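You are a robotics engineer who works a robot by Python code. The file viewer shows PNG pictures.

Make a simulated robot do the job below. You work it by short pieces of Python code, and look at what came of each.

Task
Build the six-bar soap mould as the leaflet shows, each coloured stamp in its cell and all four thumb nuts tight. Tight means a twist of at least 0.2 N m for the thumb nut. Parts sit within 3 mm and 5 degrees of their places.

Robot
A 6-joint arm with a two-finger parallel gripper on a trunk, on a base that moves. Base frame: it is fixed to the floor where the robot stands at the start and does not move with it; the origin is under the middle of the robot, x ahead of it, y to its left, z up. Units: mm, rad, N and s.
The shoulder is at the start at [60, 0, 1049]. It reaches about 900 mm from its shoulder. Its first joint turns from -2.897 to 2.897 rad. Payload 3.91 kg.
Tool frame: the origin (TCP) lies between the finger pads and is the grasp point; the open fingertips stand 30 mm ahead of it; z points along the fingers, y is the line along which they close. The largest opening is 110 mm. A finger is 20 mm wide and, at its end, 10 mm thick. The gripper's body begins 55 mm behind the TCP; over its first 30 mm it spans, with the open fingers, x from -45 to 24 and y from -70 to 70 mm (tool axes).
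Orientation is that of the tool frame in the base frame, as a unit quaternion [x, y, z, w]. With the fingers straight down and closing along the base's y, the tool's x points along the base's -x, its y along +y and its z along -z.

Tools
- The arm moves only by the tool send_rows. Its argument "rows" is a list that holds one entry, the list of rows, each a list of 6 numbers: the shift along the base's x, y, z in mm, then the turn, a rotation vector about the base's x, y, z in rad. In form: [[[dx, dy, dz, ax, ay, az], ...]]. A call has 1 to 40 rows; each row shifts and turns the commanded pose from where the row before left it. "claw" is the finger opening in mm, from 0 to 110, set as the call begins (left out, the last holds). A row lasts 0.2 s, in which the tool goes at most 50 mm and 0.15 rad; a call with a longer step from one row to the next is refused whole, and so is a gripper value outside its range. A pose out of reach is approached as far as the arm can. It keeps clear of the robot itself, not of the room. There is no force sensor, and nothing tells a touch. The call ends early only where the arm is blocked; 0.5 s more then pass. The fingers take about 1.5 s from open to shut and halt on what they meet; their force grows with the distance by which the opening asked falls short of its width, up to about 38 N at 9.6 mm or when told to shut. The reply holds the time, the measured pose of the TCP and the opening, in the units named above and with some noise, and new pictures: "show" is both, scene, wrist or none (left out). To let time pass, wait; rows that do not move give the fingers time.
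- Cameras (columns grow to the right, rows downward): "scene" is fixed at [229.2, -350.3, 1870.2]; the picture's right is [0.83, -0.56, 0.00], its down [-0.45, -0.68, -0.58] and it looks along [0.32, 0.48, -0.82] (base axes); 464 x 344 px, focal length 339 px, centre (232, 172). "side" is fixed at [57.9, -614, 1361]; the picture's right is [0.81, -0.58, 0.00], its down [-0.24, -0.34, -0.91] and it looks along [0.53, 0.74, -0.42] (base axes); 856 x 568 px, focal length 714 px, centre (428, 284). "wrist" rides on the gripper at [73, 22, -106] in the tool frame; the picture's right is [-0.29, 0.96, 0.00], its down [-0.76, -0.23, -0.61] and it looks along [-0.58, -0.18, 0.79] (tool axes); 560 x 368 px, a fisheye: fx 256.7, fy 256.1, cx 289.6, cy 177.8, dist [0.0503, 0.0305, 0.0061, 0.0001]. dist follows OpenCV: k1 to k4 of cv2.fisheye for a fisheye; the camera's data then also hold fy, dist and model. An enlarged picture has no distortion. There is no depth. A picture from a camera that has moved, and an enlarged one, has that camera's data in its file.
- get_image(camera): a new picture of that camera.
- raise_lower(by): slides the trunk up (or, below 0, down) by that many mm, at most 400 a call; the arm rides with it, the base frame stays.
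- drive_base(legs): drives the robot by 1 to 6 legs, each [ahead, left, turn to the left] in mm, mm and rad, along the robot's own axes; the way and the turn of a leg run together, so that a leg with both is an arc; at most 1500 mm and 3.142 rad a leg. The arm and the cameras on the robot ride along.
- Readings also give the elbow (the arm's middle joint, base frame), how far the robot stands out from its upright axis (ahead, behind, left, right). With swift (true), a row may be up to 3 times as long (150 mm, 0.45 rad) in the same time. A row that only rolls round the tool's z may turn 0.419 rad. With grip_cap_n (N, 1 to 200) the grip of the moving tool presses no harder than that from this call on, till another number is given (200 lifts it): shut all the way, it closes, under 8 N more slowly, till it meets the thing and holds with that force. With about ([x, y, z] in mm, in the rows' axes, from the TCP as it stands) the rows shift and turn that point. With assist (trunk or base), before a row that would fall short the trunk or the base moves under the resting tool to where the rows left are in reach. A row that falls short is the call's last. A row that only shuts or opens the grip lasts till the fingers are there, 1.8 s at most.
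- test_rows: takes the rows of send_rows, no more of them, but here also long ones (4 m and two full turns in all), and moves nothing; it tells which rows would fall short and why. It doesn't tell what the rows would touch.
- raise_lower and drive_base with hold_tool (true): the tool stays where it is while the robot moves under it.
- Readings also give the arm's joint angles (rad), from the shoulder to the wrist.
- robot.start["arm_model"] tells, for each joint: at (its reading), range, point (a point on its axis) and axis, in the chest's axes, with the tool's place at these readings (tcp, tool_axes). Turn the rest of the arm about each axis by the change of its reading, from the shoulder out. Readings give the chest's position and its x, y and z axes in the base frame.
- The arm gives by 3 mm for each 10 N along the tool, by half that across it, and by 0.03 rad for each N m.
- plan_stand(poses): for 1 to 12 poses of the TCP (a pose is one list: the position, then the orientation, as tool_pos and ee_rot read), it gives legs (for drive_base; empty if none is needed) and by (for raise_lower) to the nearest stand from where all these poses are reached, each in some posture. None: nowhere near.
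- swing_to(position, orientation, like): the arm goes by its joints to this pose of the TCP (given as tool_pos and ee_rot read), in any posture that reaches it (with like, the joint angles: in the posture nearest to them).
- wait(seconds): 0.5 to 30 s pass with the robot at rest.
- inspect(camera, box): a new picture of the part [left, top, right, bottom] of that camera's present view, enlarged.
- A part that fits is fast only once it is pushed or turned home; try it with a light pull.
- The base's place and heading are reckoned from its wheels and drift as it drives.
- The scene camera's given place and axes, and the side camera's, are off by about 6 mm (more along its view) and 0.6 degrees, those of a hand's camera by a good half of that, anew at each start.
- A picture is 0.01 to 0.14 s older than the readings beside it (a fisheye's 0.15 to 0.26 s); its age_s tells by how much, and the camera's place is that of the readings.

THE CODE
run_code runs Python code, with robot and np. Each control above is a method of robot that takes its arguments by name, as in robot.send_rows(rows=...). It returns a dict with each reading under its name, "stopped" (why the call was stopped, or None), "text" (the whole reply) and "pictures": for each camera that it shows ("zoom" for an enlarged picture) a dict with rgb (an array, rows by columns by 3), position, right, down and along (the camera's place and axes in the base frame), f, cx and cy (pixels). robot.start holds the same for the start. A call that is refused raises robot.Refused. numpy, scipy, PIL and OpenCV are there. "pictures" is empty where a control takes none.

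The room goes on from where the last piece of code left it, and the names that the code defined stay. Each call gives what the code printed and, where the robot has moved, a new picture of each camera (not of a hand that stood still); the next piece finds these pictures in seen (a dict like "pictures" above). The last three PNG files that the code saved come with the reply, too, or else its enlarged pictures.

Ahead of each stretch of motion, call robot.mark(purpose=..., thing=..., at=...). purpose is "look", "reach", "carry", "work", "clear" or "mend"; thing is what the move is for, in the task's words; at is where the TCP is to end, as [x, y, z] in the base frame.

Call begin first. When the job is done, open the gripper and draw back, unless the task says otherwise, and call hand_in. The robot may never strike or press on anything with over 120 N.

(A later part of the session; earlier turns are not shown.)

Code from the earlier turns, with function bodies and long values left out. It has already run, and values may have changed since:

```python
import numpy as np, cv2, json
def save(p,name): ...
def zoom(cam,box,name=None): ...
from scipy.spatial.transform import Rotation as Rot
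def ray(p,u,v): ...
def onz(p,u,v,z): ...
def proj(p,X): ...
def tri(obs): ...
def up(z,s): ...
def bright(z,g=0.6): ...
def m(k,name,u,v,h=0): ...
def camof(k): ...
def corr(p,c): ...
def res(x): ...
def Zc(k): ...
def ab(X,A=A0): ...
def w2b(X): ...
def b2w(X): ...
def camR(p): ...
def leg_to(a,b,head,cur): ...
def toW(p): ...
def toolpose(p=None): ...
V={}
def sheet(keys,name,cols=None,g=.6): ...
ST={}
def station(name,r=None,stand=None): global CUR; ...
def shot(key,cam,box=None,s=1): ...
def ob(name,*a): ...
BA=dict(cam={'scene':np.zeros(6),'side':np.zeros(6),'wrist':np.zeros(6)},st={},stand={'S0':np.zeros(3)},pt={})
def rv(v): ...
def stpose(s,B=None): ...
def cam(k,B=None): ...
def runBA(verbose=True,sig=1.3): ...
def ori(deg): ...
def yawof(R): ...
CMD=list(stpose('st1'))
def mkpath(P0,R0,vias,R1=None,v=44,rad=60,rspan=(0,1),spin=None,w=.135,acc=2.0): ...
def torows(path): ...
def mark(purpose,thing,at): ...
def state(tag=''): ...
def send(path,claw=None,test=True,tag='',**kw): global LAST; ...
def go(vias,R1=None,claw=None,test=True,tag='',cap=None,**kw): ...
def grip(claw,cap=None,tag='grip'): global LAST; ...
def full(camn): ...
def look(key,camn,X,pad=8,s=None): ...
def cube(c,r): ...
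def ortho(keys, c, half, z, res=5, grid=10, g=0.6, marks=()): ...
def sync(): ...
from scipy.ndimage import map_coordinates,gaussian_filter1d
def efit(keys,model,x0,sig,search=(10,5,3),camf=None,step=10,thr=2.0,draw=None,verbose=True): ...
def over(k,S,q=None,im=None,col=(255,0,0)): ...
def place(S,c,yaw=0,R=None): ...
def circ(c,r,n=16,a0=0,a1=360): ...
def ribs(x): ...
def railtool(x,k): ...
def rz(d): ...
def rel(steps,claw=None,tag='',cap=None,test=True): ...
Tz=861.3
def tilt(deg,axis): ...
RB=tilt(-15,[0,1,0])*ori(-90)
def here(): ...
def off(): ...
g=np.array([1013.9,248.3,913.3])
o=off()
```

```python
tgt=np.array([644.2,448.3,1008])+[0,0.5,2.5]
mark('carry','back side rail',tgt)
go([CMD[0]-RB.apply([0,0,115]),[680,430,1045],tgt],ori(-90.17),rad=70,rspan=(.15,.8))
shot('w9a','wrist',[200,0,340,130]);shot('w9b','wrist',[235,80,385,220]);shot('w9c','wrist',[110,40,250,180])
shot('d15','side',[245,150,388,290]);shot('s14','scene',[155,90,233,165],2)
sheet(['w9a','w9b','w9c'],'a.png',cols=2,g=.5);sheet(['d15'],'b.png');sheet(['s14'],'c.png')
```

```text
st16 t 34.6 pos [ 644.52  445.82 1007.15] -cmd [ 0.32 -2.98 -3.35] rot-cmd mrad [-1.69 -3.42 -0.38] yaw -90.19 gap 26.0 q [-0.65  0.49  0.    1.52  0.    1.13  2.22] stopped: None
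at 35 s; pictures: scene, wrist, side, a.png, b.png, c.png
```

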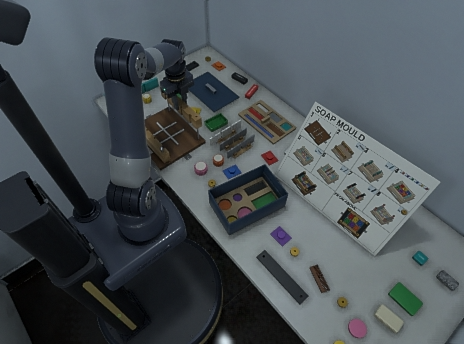

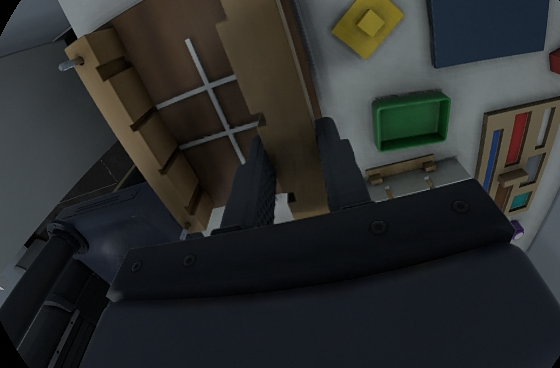

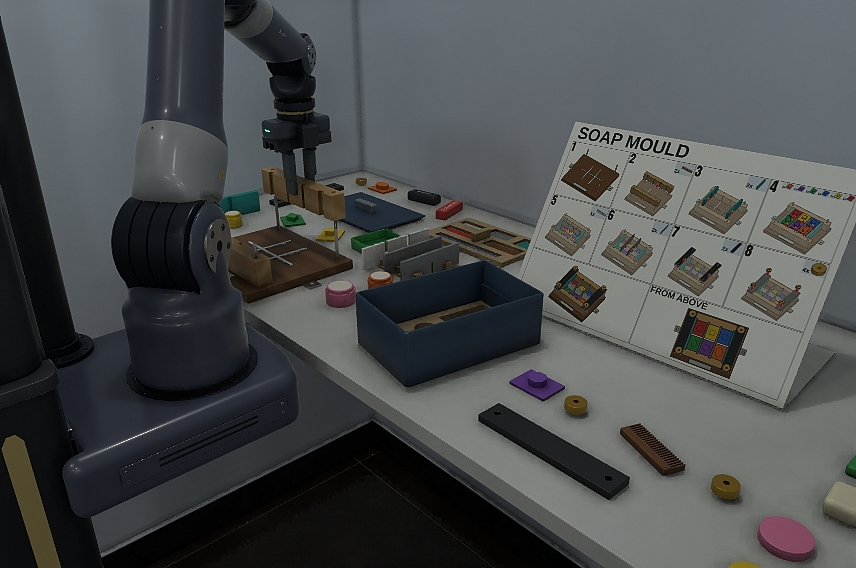

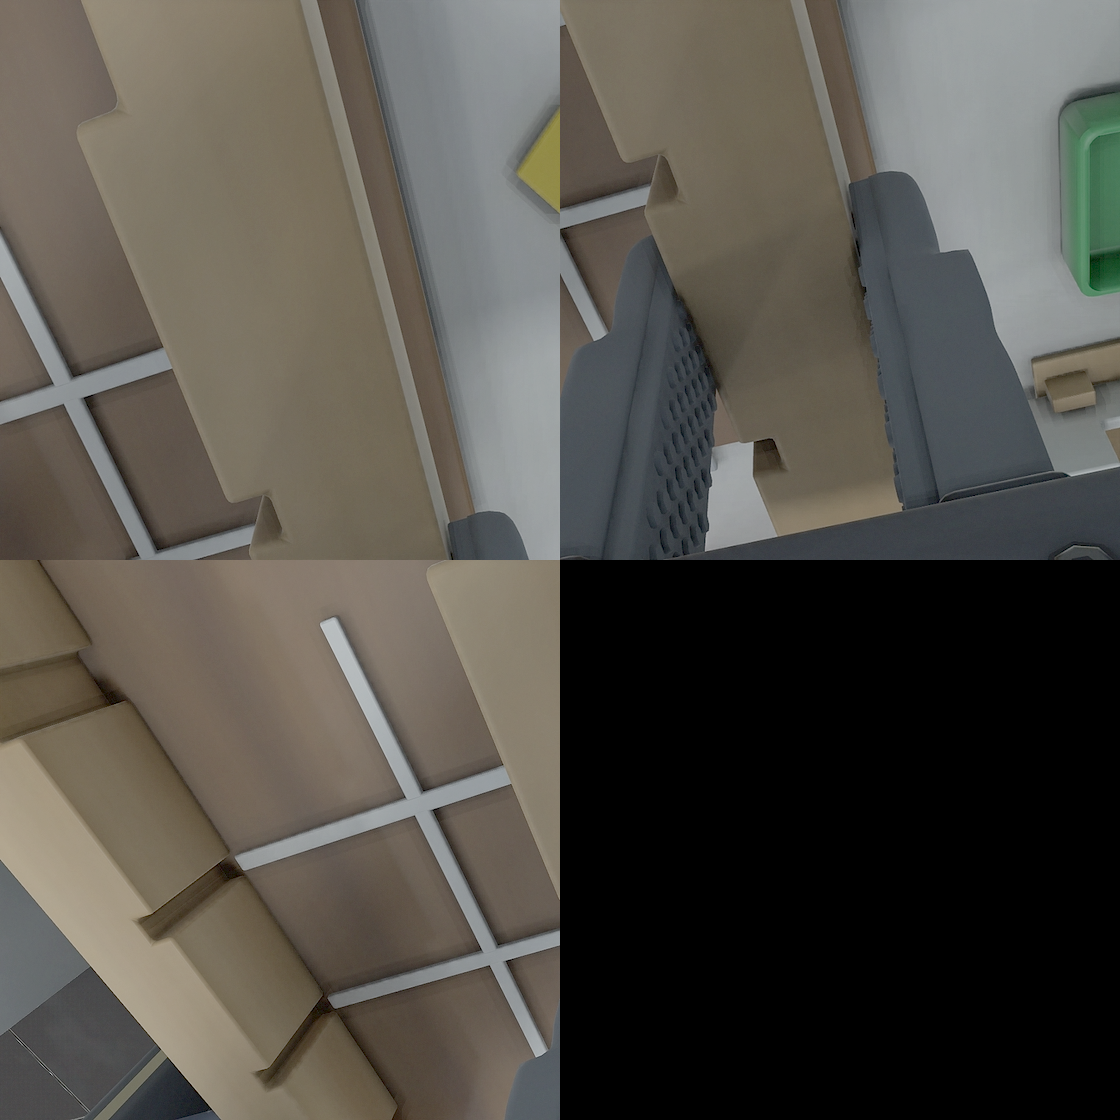

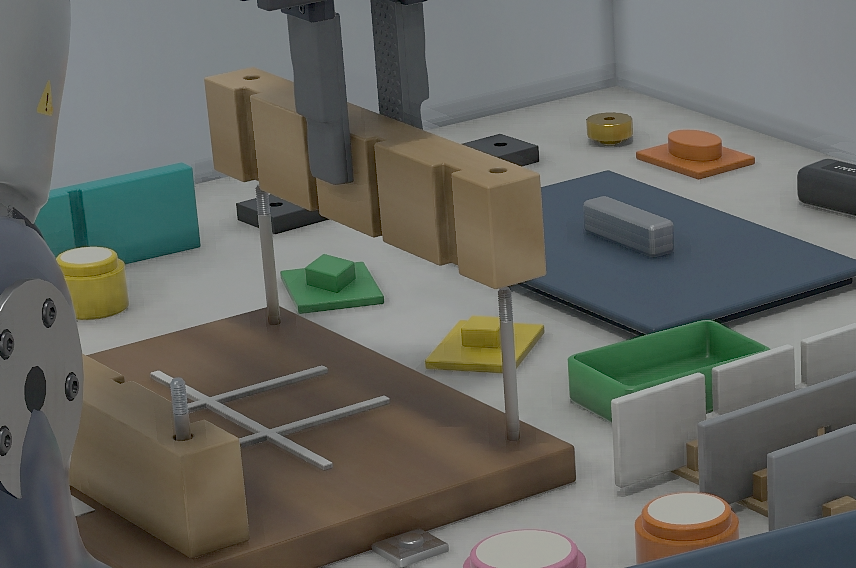

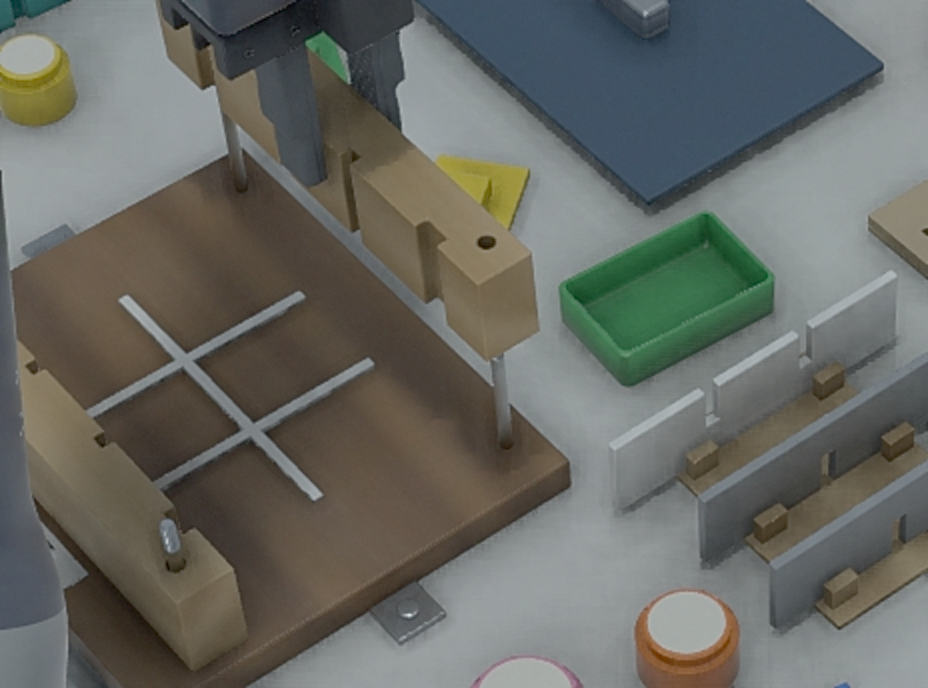

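```python
h2,e=tri([(cam('d15'),498,170),(cam('s14'),486,242)]);h1=onz(cam('d15'),251,77,h2[2]);print('holes',h1,h2,e)
print('studs',tri([(cam('d9'),604,235),(cam('s11'),679,285)]),tri([(cam('zA'),471,47),(cam('zB'),477,24)]))
MC=np.array([569.6,448.9,0]);MY=-.17
def mould(S): return place(S,MC,MY)
RIBS=ribs([569.6,448.9,MY,25.4,2.45,881.1])
def locate(keys,segs,draw=None,search=(12,6,3),sig=(1.5,1.5,1.5,3,3,3),verbose=True):
    s=V[keys[0]]['st']
    def camf(x,k): BA['st'][s]=np.array(x);return cam(k)
    x=efit(keys,(lambda x,k:segs),np.zeros(6),sig,search=search,camf=camf,draw=draw,verbose=verbose);BA['st'][s]=x
    P,R=stpose(s);print('located',s,P,'yaw %.2f'%yawof(R),'axis',R.apply([0,0,1000])[:2])
locate(['w9c'],RIBS)
def railtool(x,k):
    P,R=stpose(V[k]['st']);x0,y0,z0,yw,pit=x;hw=13.19
    S=[[(31,-hw,.3),(71,-hw,.3)],[(31,hw,43.7),(75,hw,43.7)],[(-50,-hw,.3),(-31,-hw,.3)],[(0,-hw,.3),(20,-hw,.3)],[(73,-12,.3),(73,-8,.3)],[(29,-12,.3),(29,-8,.3)],[(-22,-12,.3),(-22,-8,.3)]]
    return place(place(S,[x0,y0,z0],R=Rot.from_euler('zy',[yw,pit],degrees=True)),P,R=R)
P,R=here();print('h2 in tool',R.inv().apply(h2-P))
x=efit(['w9a','w9b'],railtool,[1,0,7.5,0,0],[2,1,1,1,.5],draw='b.png',step=5,search=(14,6,3))
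print([P+R.apply(place([[s*97.5,3.1,44]],x[:3],x[3])[0]) for s in(1,-1)],mould([[77.7,97.5,0],[77.7,-97.5,0]]))
```

```text
holes [ 645.86  542.83 1000.15] [ 646.01  348.52 1000.15] [0.02, 0.02]
studs (array([647.25, 350.54, 947.74]), [0.16, 0.16]) (array([647.46, 544.94, 948.05]), [0.23, 0.23])
fit [-0.59  0.34  0.92  2.07  0.18  1.97] sd [0.39 0.37 0.53 2.55 2.73 1.24] n 164 inl 1.00
located st16 [ 643.93  446.16 1008.07] yaw -90.08 axis [3.25 0.39]
h2 in tool [-97.64   2.19   7.89]
fit [1.56 0.15 8.63 0.34 0.58] sd [0.06 0.05 0.15 0.06 0.18] n 226 inl 0.98
[array([648.07, 545.22, 955.49]), array([646.64, 350.23, 955.41])] [[647.59 546.17   0.  ]
 [647.01 351.17   0.  ]]
at 35 s; pictures: b.png
```

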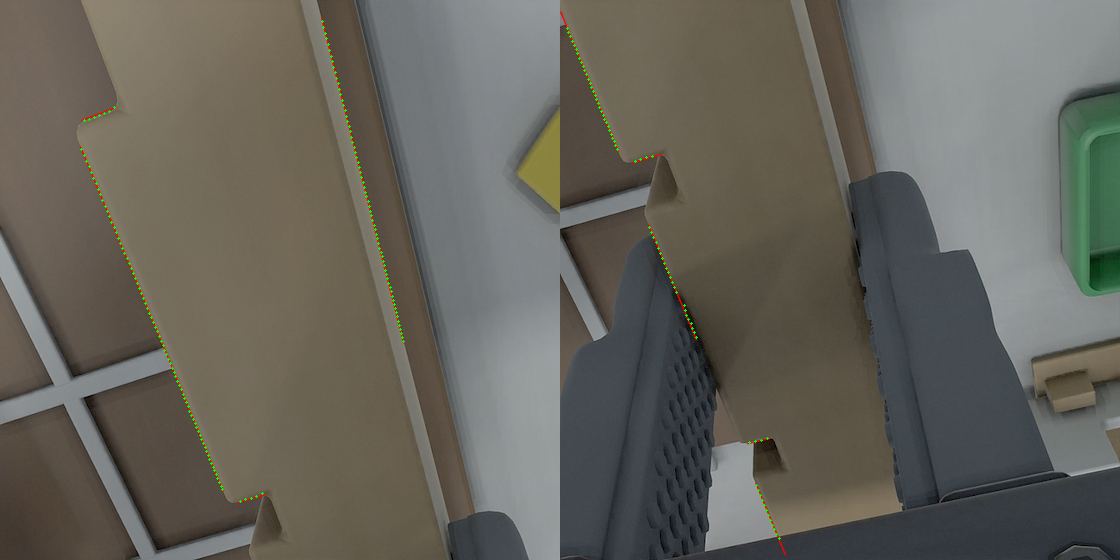

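```python
mark('carry','back side rail',[644.7,447.8,931.5])
z0=here()[0][2]
rel([[.8,1.6,-2,.07],[0,0,-3.5],[0,0,-3.5],[0,0,-3],[0,0,-2]])
print('sank',z0-here()[0][2],ST['st16']['P']-ST[CUR]['P'])
```

```text
st17 t 35.9 pos [645.43 449.73 993.87] -cmd [ 0.43 -0.67 -2.63] rot-cmd mrad [-1.21 -3.15 -1.31] yaw -90.18 gap 26.0 q [-0.66  0.52  0.    1.53 -0.    1.09  2.23] stopped: None
sank 14.199569353981133 [-0.9  -3.91 13.28]
at 36 s; pictures: scene, wrist, side
```

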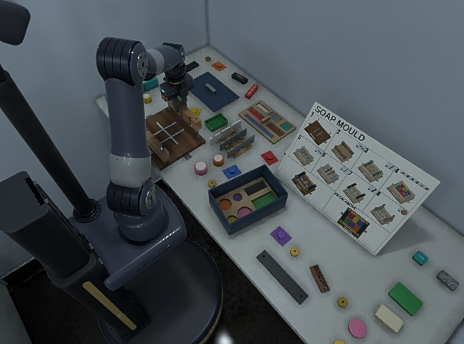

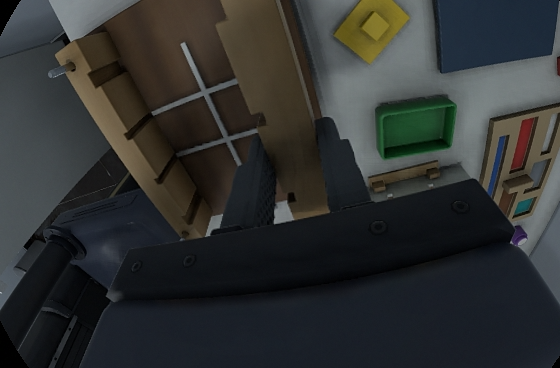

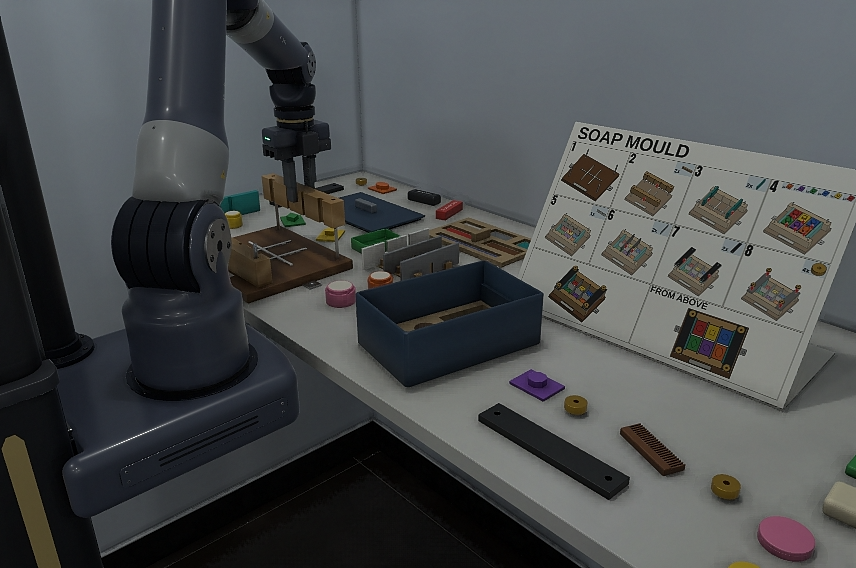

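```python
go([CMD[0]+[0,0,-62.5]],CMD[1],v=14)
look('d16','side',cube([647,351,905],35));sheet(['d16'],'a.png')
print(BA['pt']['tealB1'],BA['pt']['tealB2'],BA['pt']['tealB3'])
shot('s15','scene',[98,68,176,126],2)
sheet([ortho(['s15','s1'],[590,720],[140,100],905.8,res=3.5)],'b.png')
```

```text
st18 t 37.6 pos [644.02 448.92 931.  ] -cmd [-0.98 -1.48 -3.  ] rot-cmd mrad [-0.89 -2.94 -1.01] yaw -90.16 gap 26.0 q [-0.65  0.62  0.    1.59  0.    0.93  2.23] stopped: None
[573.73 731.58 906.08] [704.72 715.37 905.74] [704.36 716.24 861.05]
at 38 s; pictures: scene, wrist, side, a.png, b.png
```

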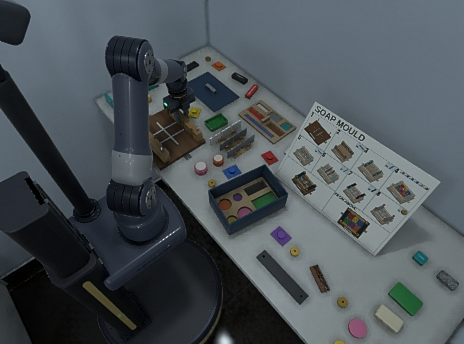

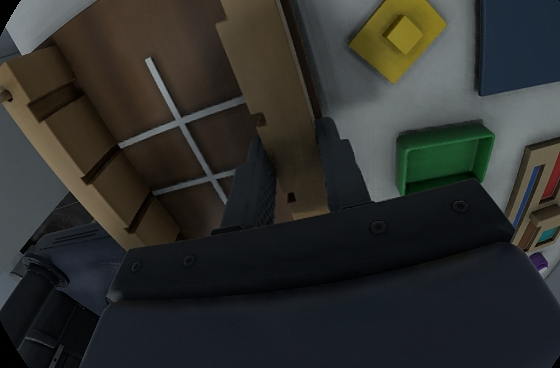

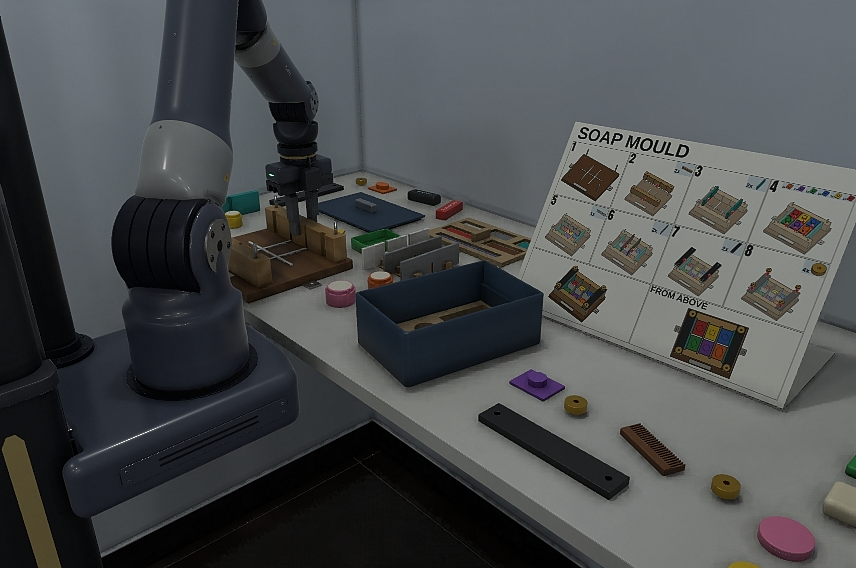

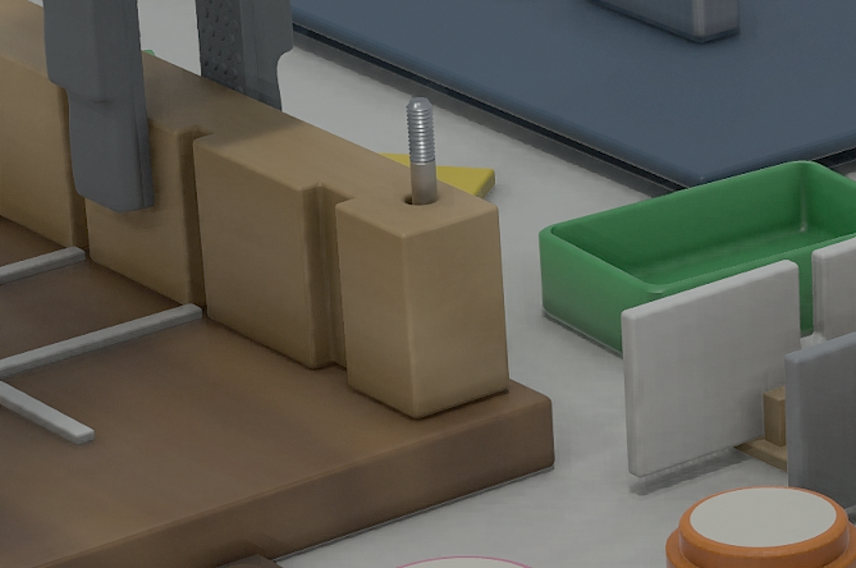

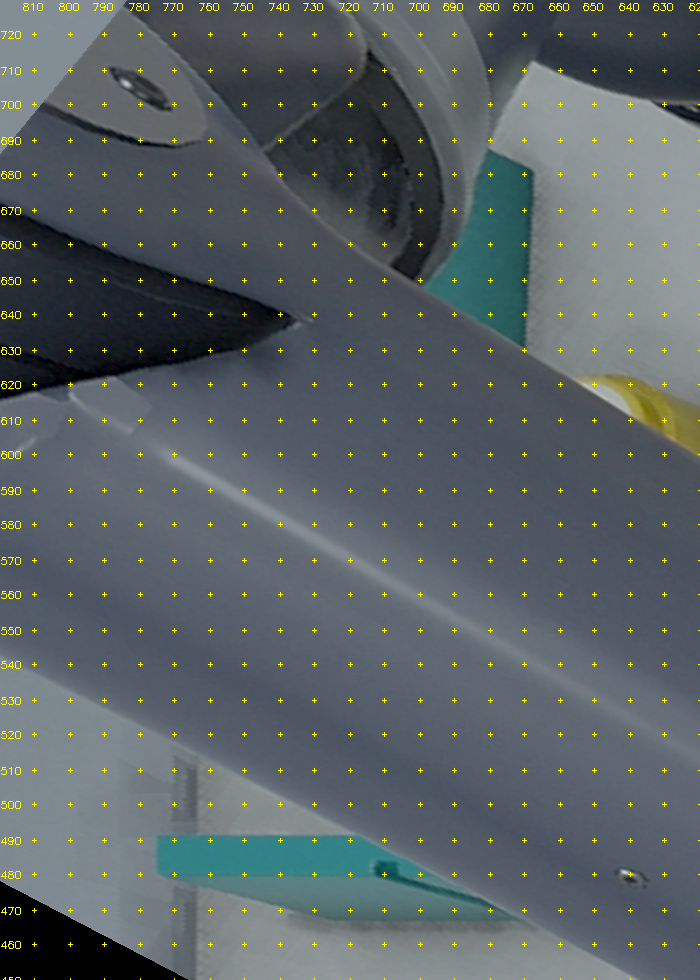

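```python
sheet([ortho(['s1'],[590,720],[130,90],905.8,res=3.5)],'b.png')
print([onz(cam('s1'),u,v,Tz) for u,v in[(0,420),(430,208),(870,0)]])
```

```text
[array([468.4 , 816.65, 861.3 ]), array([703.33, 818.92, 861.3 ]), array([971.57, 815.39, 861.3 ])]
at 38 s; pictures: b.png
```

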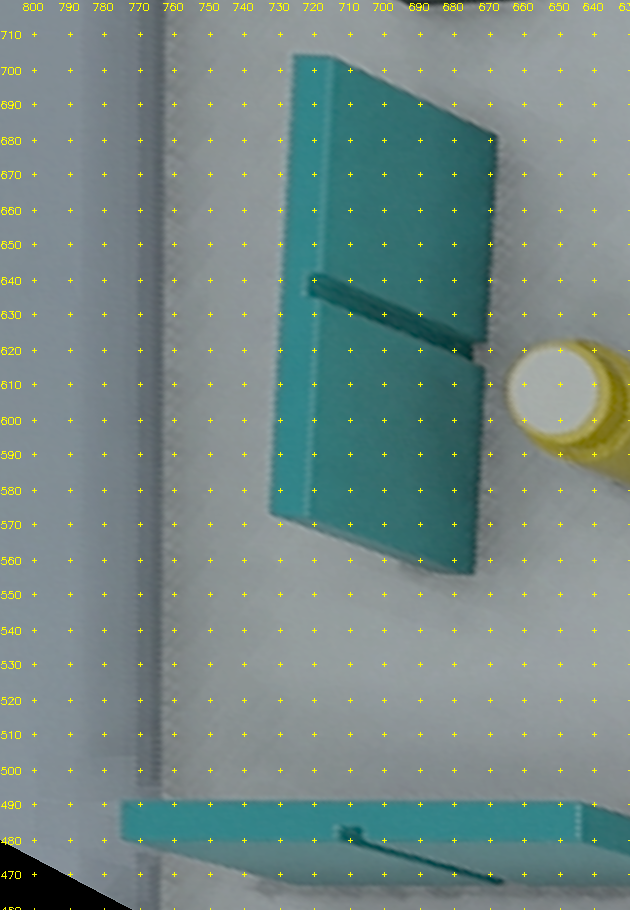

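```python
mark('clear','back side rail',CMD[0]+[0,0,70])
grip(38)
O=np.array([0.3,1.3,2.8])   # command minus true place, so far
pre=np.array([638.5,723.3,972])
mark('reach','left end plate',pre)
go([CMD[0]+[0,0,85],pre+O+[0,-20,45],pre+O],ori(-2.9),rad=50,rspan=(.12,.95))
def boxsegs(l,w,h,camloc,top=True):
    # silhouette edges (and top edges) of a box whose top face centre is the origin, z up
    c=np.array(camloc);n={(0,1):c[0]>l/2,(0,-1):c[0]<-l/2,(1,1):c[1]>w/2,(1,-1):c[1]<-w/2};S=[];e=1.5
    for s in(1,-1):
        z=-h if n[1,s] else 0;S.append([(-l/2+e,s*w/2,z),(l/2-e,s*w/2,z)])
        z=-h if n[0,s] else 0;S.append([(s*l/2,-w/2+e,z),(s*l/2,w/2-e,z)])
        for t in(1,-1):
            if n[0,s]!=n[1,t] and h>4:S.append([(s*l/2,t*w/2,-e),(s*l/2,t*w/2,-h+e)])
    return np.array(S,float)
look('wa','wrist',cube([608,723,890],[38,15,20]));look('wb','wrist',cube([670,723,890],[38,15,20]))
sheet([ortho(['wa','wb'],[638,723],[80,30],905.8,res=4),ortho(['wa','wb'],[638,723],[80,30],Tz,res=4)],'a.png')
```

```text
grip st19 t 38.1 pos [644.16 450.58 931.43] -cmd [-0.84  0.18 -2.57] rot-cmd mrad [-2.74 -3.1  -1.  ] yaw -90.16 gap 38.2 q [-0.66  0.62  0.    1.59  0.    0.93  2.23] stopped: None
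 st20 t 41.6 pos [639.5  722.94 971.66] -cmd [ 0.7  -1.66 -3.14] rot-cmd mrad [2.36 0.47 2.5 ] yaw -2.76 gap 38.2 q [-1.    1.09  0.    0.6   0.    1.46  1.05] stopped: None
at 42 s; pictures: scene, wrist, side, a.png
```

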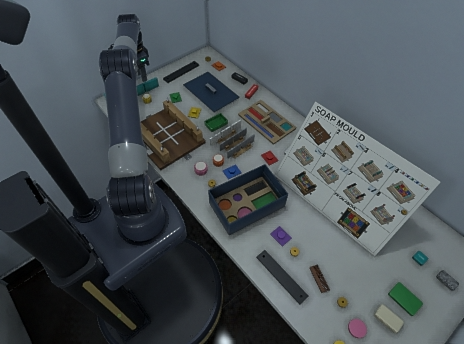

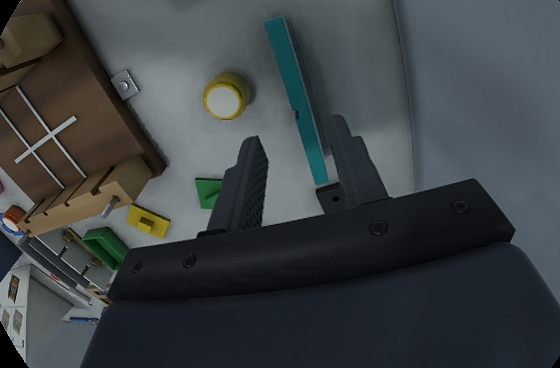

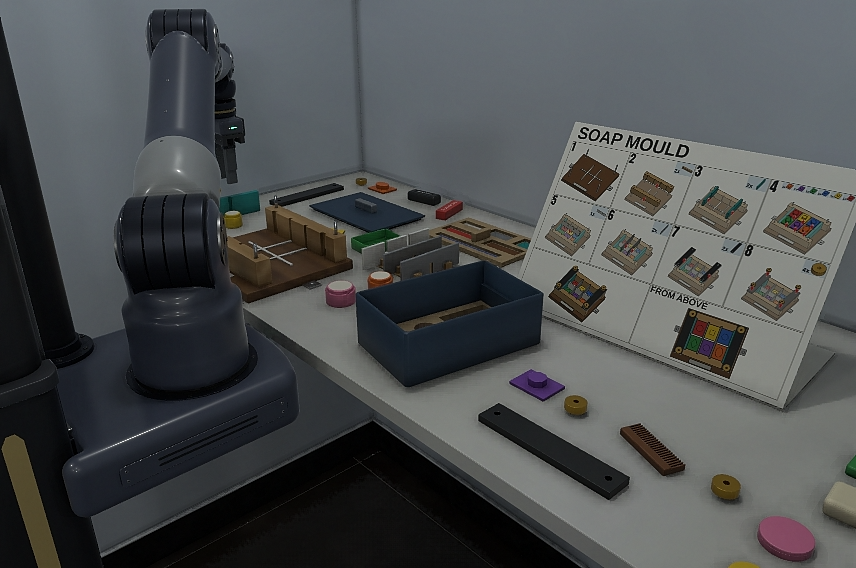

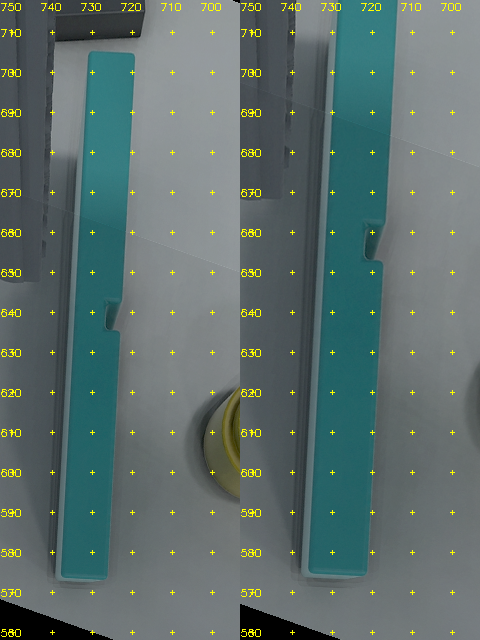

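```python
def fitbox(keys,c,yaw,l,w,h,sig=(4,4,.7,3,.01,.01),R0=None,draw=None,search=(25,10,4),skip=None,step=6):
    def model(x,k):
        R=rz(x[3]);S=boxsegs(x[4],x[5],h,R.inv().apply(cam(k)['position']-x[:3]))
        return place(S,x[:3],R=R)
    return efit(keys,model,list(c)+[yaw,l,w],sig,search=search,draw=draw,step=step)
x=fitbox(['wa','wb'],[639.3,728.5,905.8],-2.9,132,12,44.5,sig=(2,2,1,1,2,1))
g=np.array([x[0],x[1],913]);o=off()
mark('reach','left end plate',g)
go([g+o+[0,0,35],g+o],ori(x[3]-.1),claw=30,v=25,rad=20)
```

```text
fit [639.82 727.58 905.45  -3.04 131.03   9.95] sd [0.39 0.09 0.91 0.03 0.74 0.07] n 319 inl 0.96
 st21 t 42.9 pos [639.33 728.68 913.31] -cmd [ 0.21 -0.56 -2.83] rot-cmd mrad [ 5.27 -2.08 -3.02] yaw -3.31 gap 29.9 q [-1.01  1.16  0.    0.64  0.    1.34  1.07] stopped: None
at 43 s; pictures: scene, wrist, side
```

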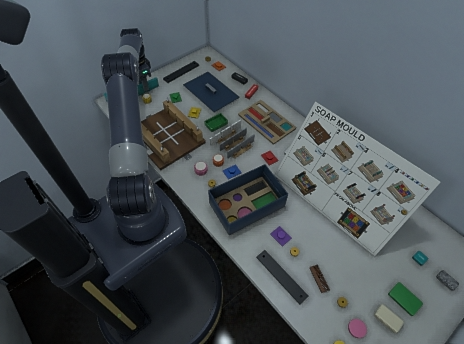

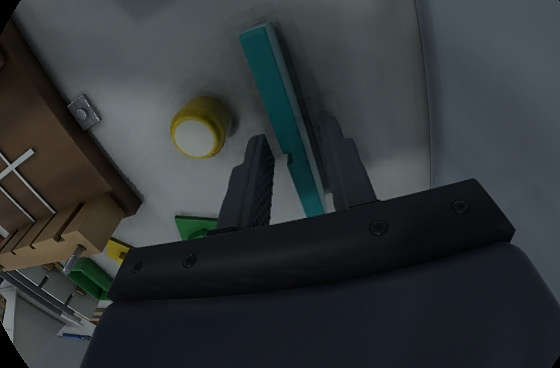

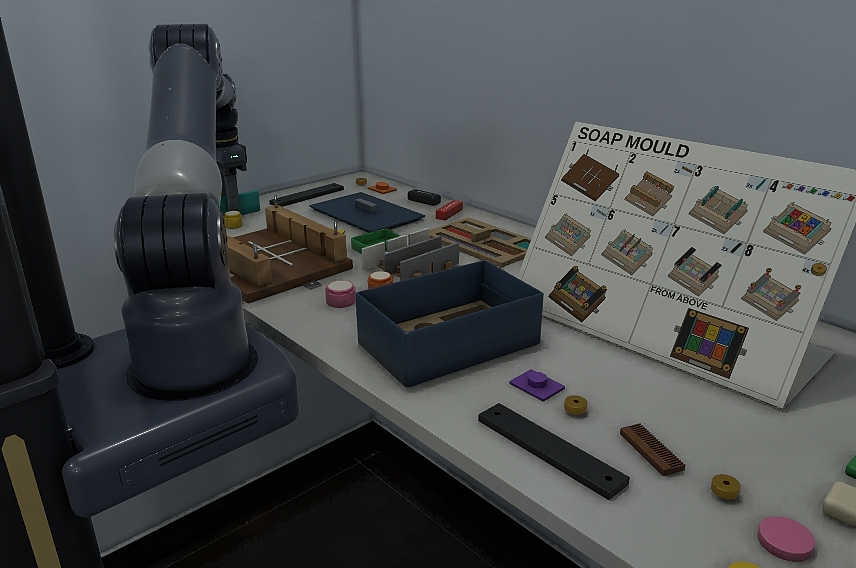

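```python
grip(0)
hov=mould([[0,79.5,982]])[0]
mark('carry','left end plate',hov)
go([CMD[0]+[0,0,110],hov+O+[0,0,42],hov+O],ori(MY),rad=45,rspan=(.2,.8))
shot('wa','wrist',[200,0,340,130]);shot('wb','wrist',[235,90,375,220]);shot('wc','wrist',[110,40,270,200])
sheet(['wa','wb','wc'],'a.png',cols=2,g=.5)
```

```text
grip st22 t 43.7 pos [639.2  729.   913.51] -cmd [ 0.09 -0.23 -2.63] rot-cmd mrad [ 4.85 -1.89 -2.98] yaw -3.31 gap 11.2 q [-1.01  1.16  0.    0.64  0.    1.34  1.07] stopped: None
 st23 t 46.2 pos [570.94 529.69 982.81] -cmd [ 0.8  -0.01 -1.99] rot-cmd mrad [ 3.09  3.   -2.25] yaw -0.30 gap 11.2 q [-0.9   0.54  0.    1.53  0.    1.07  0.9 ] stopped: None
at 46 s; pictures: scene, wrist, side, a.png
```

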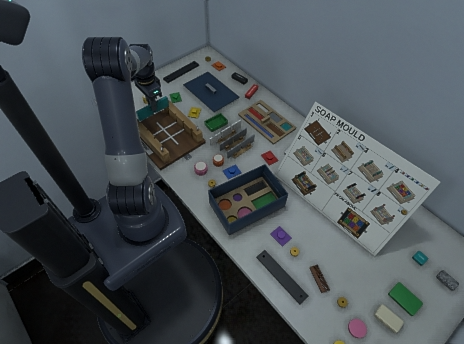

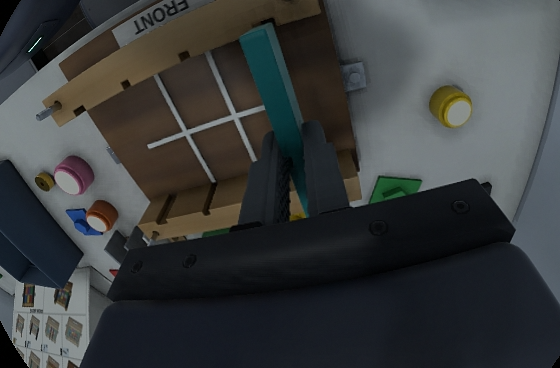

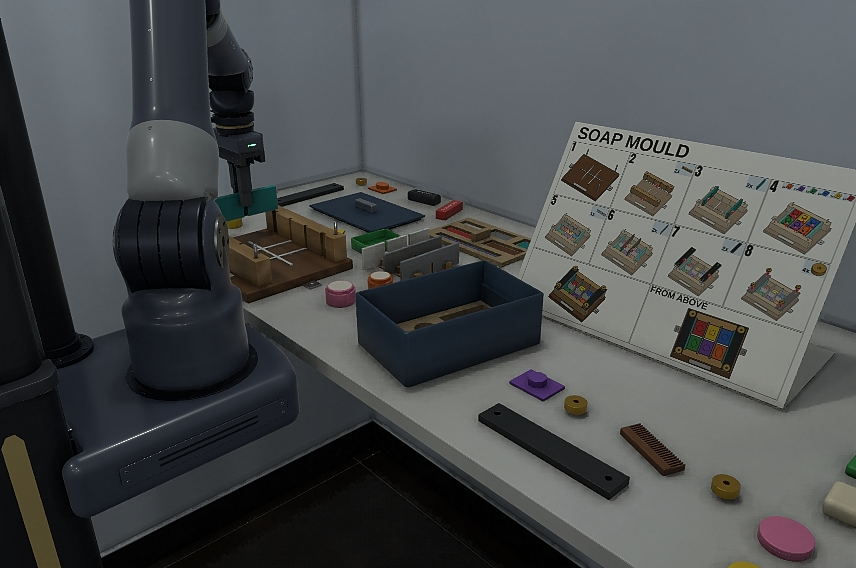

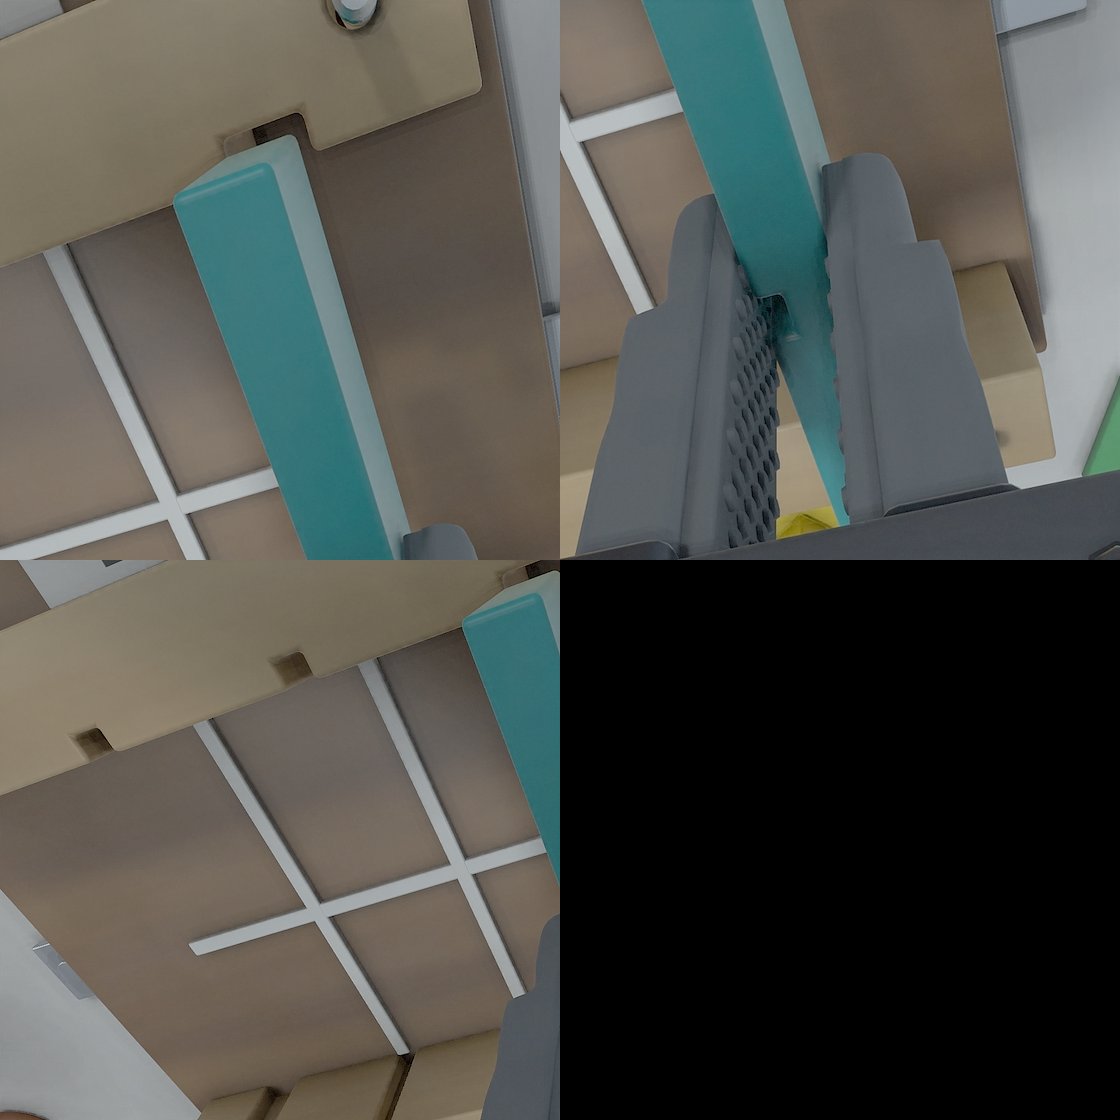

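```python
locate(['wc','wa'],RIBS)
def heldplate(keys,l,w,h,z0,x0=0,groove=None,draw=None,sig=(3,.5,1.5,1,.7,.5)):
    # plate in the tool frame: x,y,z of top centre, yaw, pitch, width
    P,R=stpose(V[keys[0]]['st'])
    def pose(x): return P+R.apply(x[:3]),R*Rot.from_euler('zy',x[3:5],degrees=True)
    def model(x,k):
        hw=x[5]/2;L=l/2
        S=[[(8,-hw,.2),(L-2,-hw,.2)],[(30,hw,h-.3),(L-2,hw,h-.3)],[(L,-hw+1,h-.3),(L,hw-1,h-.3)],[(L,-hw,2),(L,-hw,h-2)]]
        c,Rr=pose(x);return place(S,c,R=Rr)
    x=efit(keys,model,[x0,0,z0,0,0,w],sig,search=(14,6,3),step=4,draw=draw)
    c,Rr=pose(x);F=place([[l/2,0,h],[-l/2,0,h]],c,R=Rr);print('bottom ends',F[0],F[1],'mid',F.mean(0),'yaw %.2f'%yawof(Rr));return c,Rr,F
c,Rr,F=heldplate(['wa','wb'],131.5,11.4,44.5,8)
RT=923.4
mk=place([[s*65.75,t*5.7,44.5] for s in(1,-1) for t in(1,-1)],c,R=Rr)
shot('wd','wrist',[30,20,200,150]);shot('we','wrist',[120,160,250,260])
sheet([ortho(['wa','wb','wc','wd','we'],[570,449],[95,118],RT,res=4.5,marks=mk,g=.5)],'a.png')
```

```text
fit [-0.94  2.48  0.67  0.16  0.66  1.01] sd [0.36 0.23 0.6  2.54 2.46 1.18] n 193 inl 1.00
located st23 [570.01 532.17 983.48] yaw -0.24 axis [-3.65  3.26]
fit [-0.31  0.29  8.16 -0.03  0.39 11.33] sd [0.1  0.2  1.26 0.06 0.13 0.17] n 251 inl 1.00
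bottom ends [504.07 532.87 931.52] [635.57 532.4  930.14] mid [569.82 532.63 930.83] yaw -0.21
at 46 s; pictures: a.png
```

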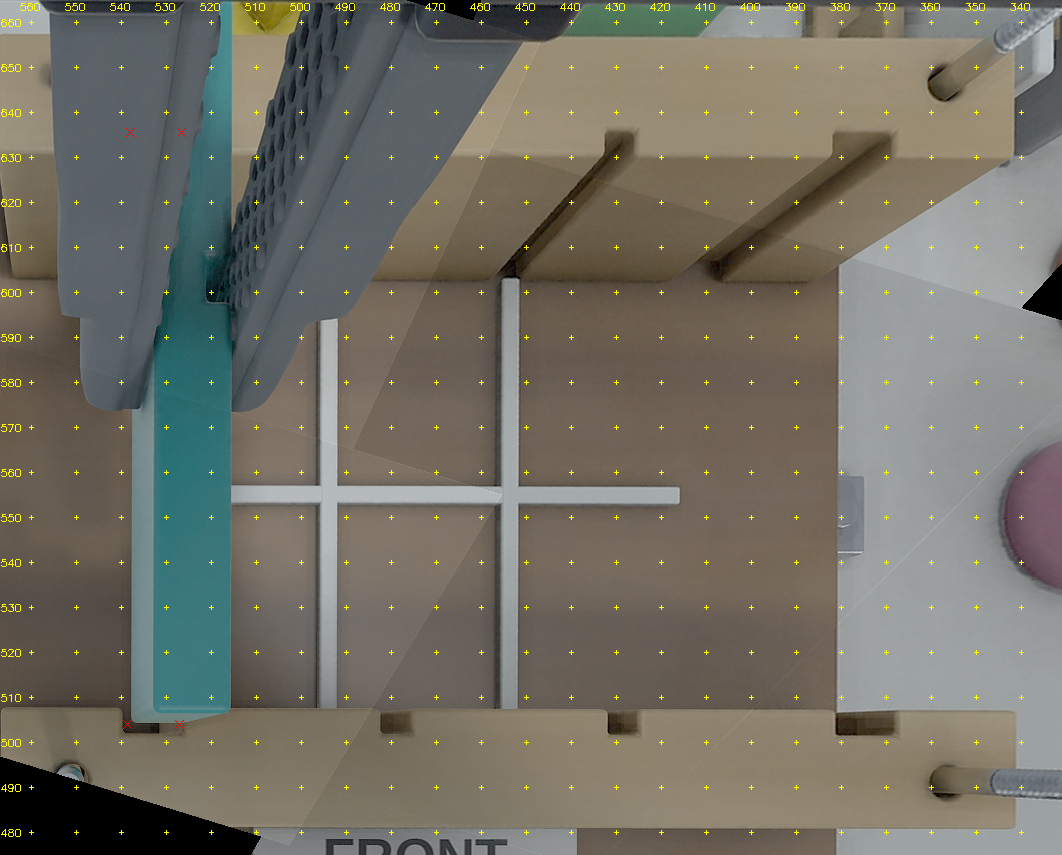

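```python
def ribpts():
    P=[];N=[]
    for s in(-1,1):
        for l in np.r_[-56:-6:4,8:58:4]:P.append((l,s*25.4,881.1));N.append((0,1,0))
    for l in np.r_[-70:-30:3,-19:20:3,31:70:3]:P.append((0,l,881.1));N.append((1,0,0))
    return mould(P),np.array(N,float)
def coarse(keys,P,N,offs=4.5,rng=7):
    s=V[keys[0]]['st'];BA['st'][s]=np.zeros(6);best=(-1e9,)
    Q={k:cam(k) for k in keys};G={k:bright(V[k],.6)['rgb'].min(2).astype(np.float32) for k in keys}
    for da in np.arange(-rng,rng+.1,.7):
        for db in np.arange(-rng,rng+.1,.7):
            sc=0
            for k in keys:
                v=[]
                for o in(0,-offs,offs,-1.3,1.3):
                    u=proj(Q[k],P+N*o-[da,db,0]);v.append(map_coordinates(G[k],[u[:,1],u[:,0]],order=1,cval=np.nan))
                sc+=np.nansum(np.clip(np.minimum(v[3],v[4])-np.maximum(v[1],v[2]),0,40))
            if sc>best[0]:best=(sc,da,db)
    return np.array([best[1],best[2],0,0,0,0])
def locate(keys,segs=None,draw=None,search=(6,4,3),sig=(2.5,2.5,1.5,3,3,3),verbose=True,x0=None):
    s=V[keys[0]]['st'];segs=RIBS if segs is None else segs
    if x0 is None:x0=coarse(keys,*ribpts())
    def camf(x,k): BA['st'][s]=np.array(x);return cam(k)
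    x=efit(keys,(lambda x,k:segs),x0,sig,search=search,camf=camf,draw=draw,verbose=verbose);BA['st'][s]=x
    P,R=stpose(s);print('located',s,P,'yaw %.2f'%yawof(R),'axis',R.apply([0,0,1000])[:2],'cmd-true',CMD[0]-P)
locate(['wc','wa'])
c,Rr,F=heldplate(['wa','wb'],131.5,11.4,44.5,8)
mk=place([[s*65.75,t*5.7,44.5] for s in(1,-1) for t in(1,-1)],c,R=Rr)
sheet([ortho(['wa','wb','wc','wd','we'],[570,449],[95,118],RT,res=4.5,marks=mk,g=.5)],'a.png')
```

```text
fit [-1.01 -2.25  0.91  0.15  0.91  1.2 ] sd [0.36 0.2  0.54 2.53 2.37 1.12] n 283 inl 1.00
located st23 [569.92 527.44 983.72] yaw -0.23 axis [-3.91  3.25] cmd-true [0.21 2.26 1.08]
fit [-0.31  0.29  8.16 -0.03  0.39 11.33] sd [0.1  0.2  1.26 0.06 0.13 0.17] n 251 inl 1.00
bottom ends [503.97 528.12 931.77] [635.47 527.68 930.35] mid [569.72 527.9  931.06] yaw -0.19
at 46 s; pictures: a.png
```

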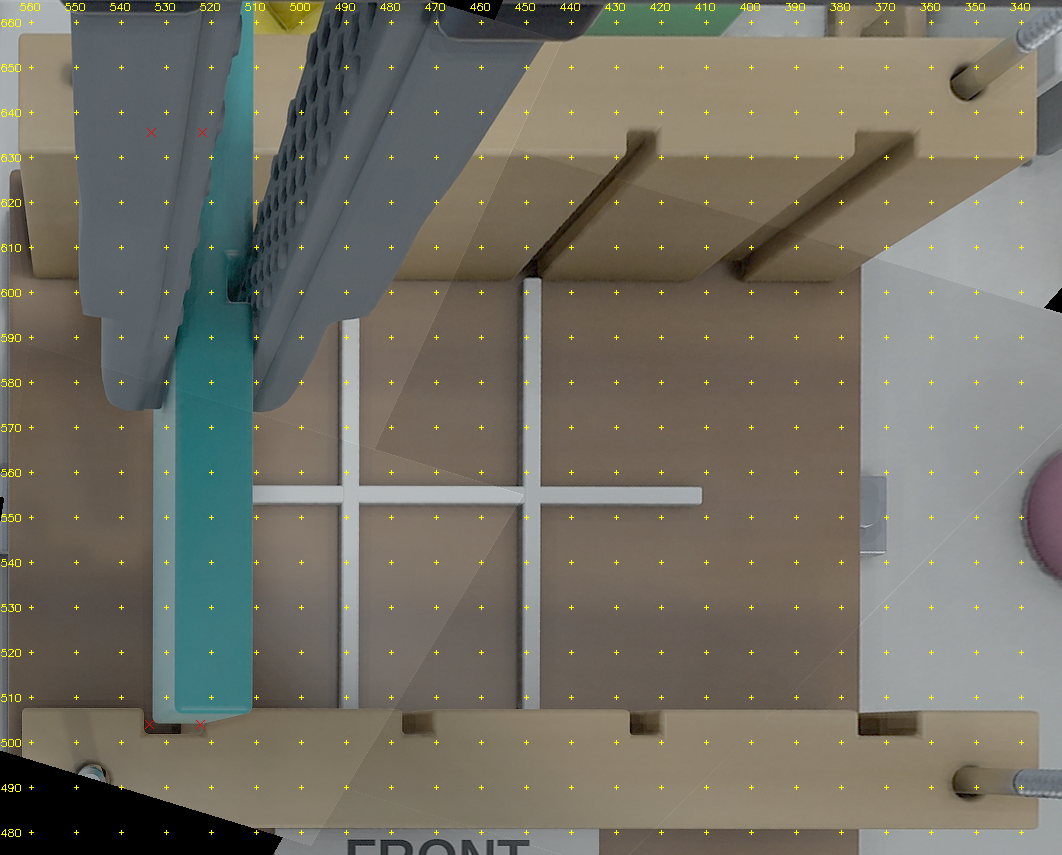

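```python
def insert(d,clear,total,thing,probe=5,v=14,tol=2.6):
    """correct by d=(da,db,dyaw) while closing the clearance, probe, then go home"""
    z0=ST[CUR]['P'][2];end=here()[0]+[d[0],d[1],-total]
    mark('carry',thing,end)
    n=int(np.ceil((clear+probe-1.5)/3.5))
    rel([[d[0],d[1],-1.5,d[2]]]+[[0,0,-(clear+probe-1.5)/n]]*n)
    sank=z0-ST[CUR]['P'][2];print('sank %.1f of %.1f'%(sank,clear+probe))
    if sank<clear+probe-tol: print('HELD UP');return False
    go([CMD[0]+[0,0,-(total-clear-probe)]],CMD[1],v=v)
    print('total sank %.1f of %.1f'%(z0-ST[CUR]['P'][2],total));return True
insert((-.6,.45,.4),7.6,52.3,'left end plate')
look('da','side',cube([570,528,905],[70,15,25]));sheet(['da'],'a.png')
```

```text
st24 t 47.4 pos [569.11 529.49 969.82] -cmd [-0.43 -0.66 -2.38] rot-cmd mrad [1.28 4.63 0.4 ] yaw 0.25 gap 11.2 q [-0.9   0.56  0.    1.55  0.    1.03  0.9 ] stopped: None
sank 13.0 of 12.6
 st25 t 48.9 pos [569.87 530.23 932.54] -cmd [0.33 0.09 0.04] rot-cmd mrad [1.7  0.08 1.94] yaw 0.34 gap 11.2 q [-0.9   0.63  0.    1.58  0.    0.93  0.9 ] stopped: None
total sank 50.3 of 52.3
at 49 s; pictures: scene, wrist, side, a.png
```

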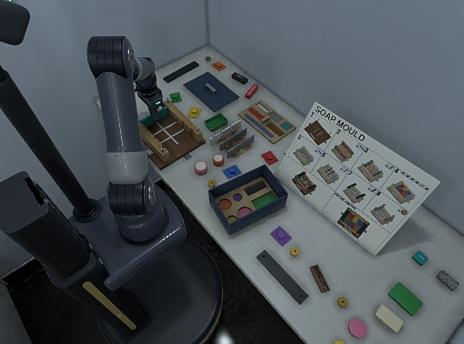

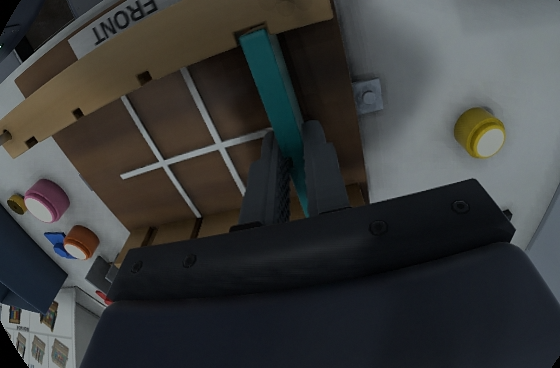

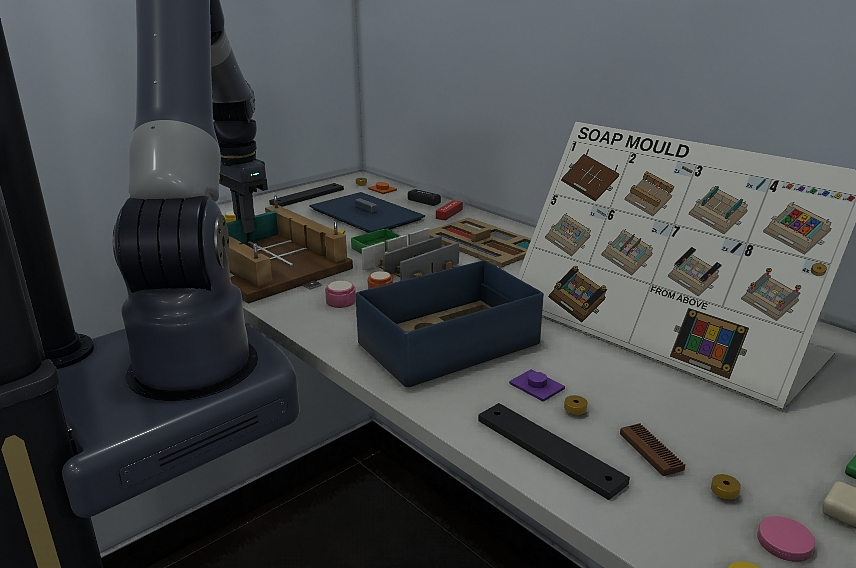

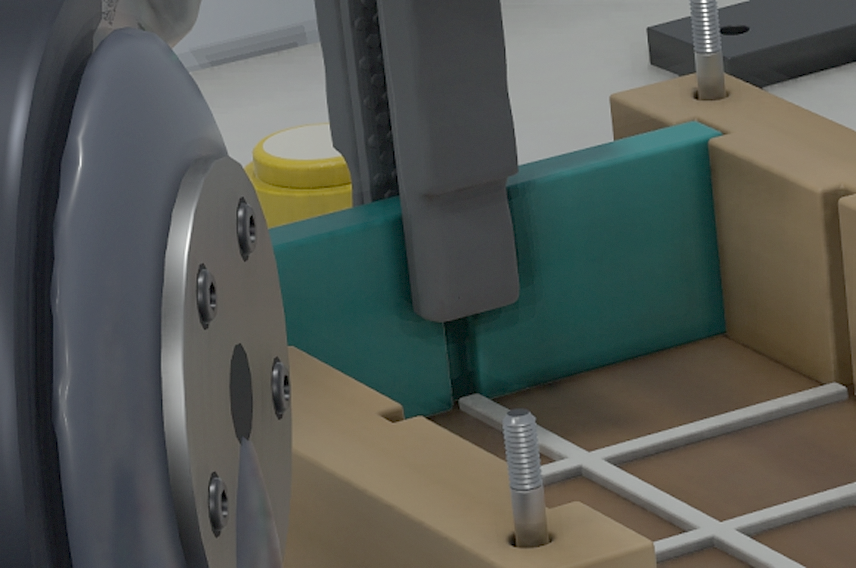

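```python
mark('clear','left end plate',CMD[0]+[0,0,70])
grip(30)
O=np.array([0.3,1.8,2.2])
pre=np.array([485.5,713,972])
mark('reach','right end plate',pre)
go([CMD[0]+[0,0,85],pre+O+[5,-15,45],pre+O],ori(90),rad=50,rspan=(.12,.95))
look('wa','wrist',cube([485,680,890],[15,38,20]));look('wb','wrist',cube([485,745,890],[15,38,20]))
x=fitbox(['wa','wb'],[485.5,713,905.6],90,131.3,11.3,44.3,sig=(4,4,.7,2,.3,.3),draw='a.png')
```

```text
grip st26 t 49.4 pos [568.98 530.33 931.53] -cmd [-0.55  0.18 -0.97] rot-cmd mrad [ 0.85 -1.98 -0.28] yaw 0.21 gap 30.4 q [-0.91  0.63  0.    1.58 -0.    0.93  0.9 ] stopped: None
 st27 t 52.9 pos [484.83 714.97 971.29] -cmd [-0.97  0.17 -2.91] rot-cmd mrad [-3.46  2.98  1.75] yaw 90.10 gap 30.4 q [-1.23  0.85  0.    1.03  0.    1.25 -0.34] stopped: None
fit [486.96 713.75 904.76  89.73 131.36   8.48] sd [0.05 0.17 0.39 0.03 0.27 0.05] n 314 inl 0.95
at 53 s; pictures: scene, wrist, side, a.png
```

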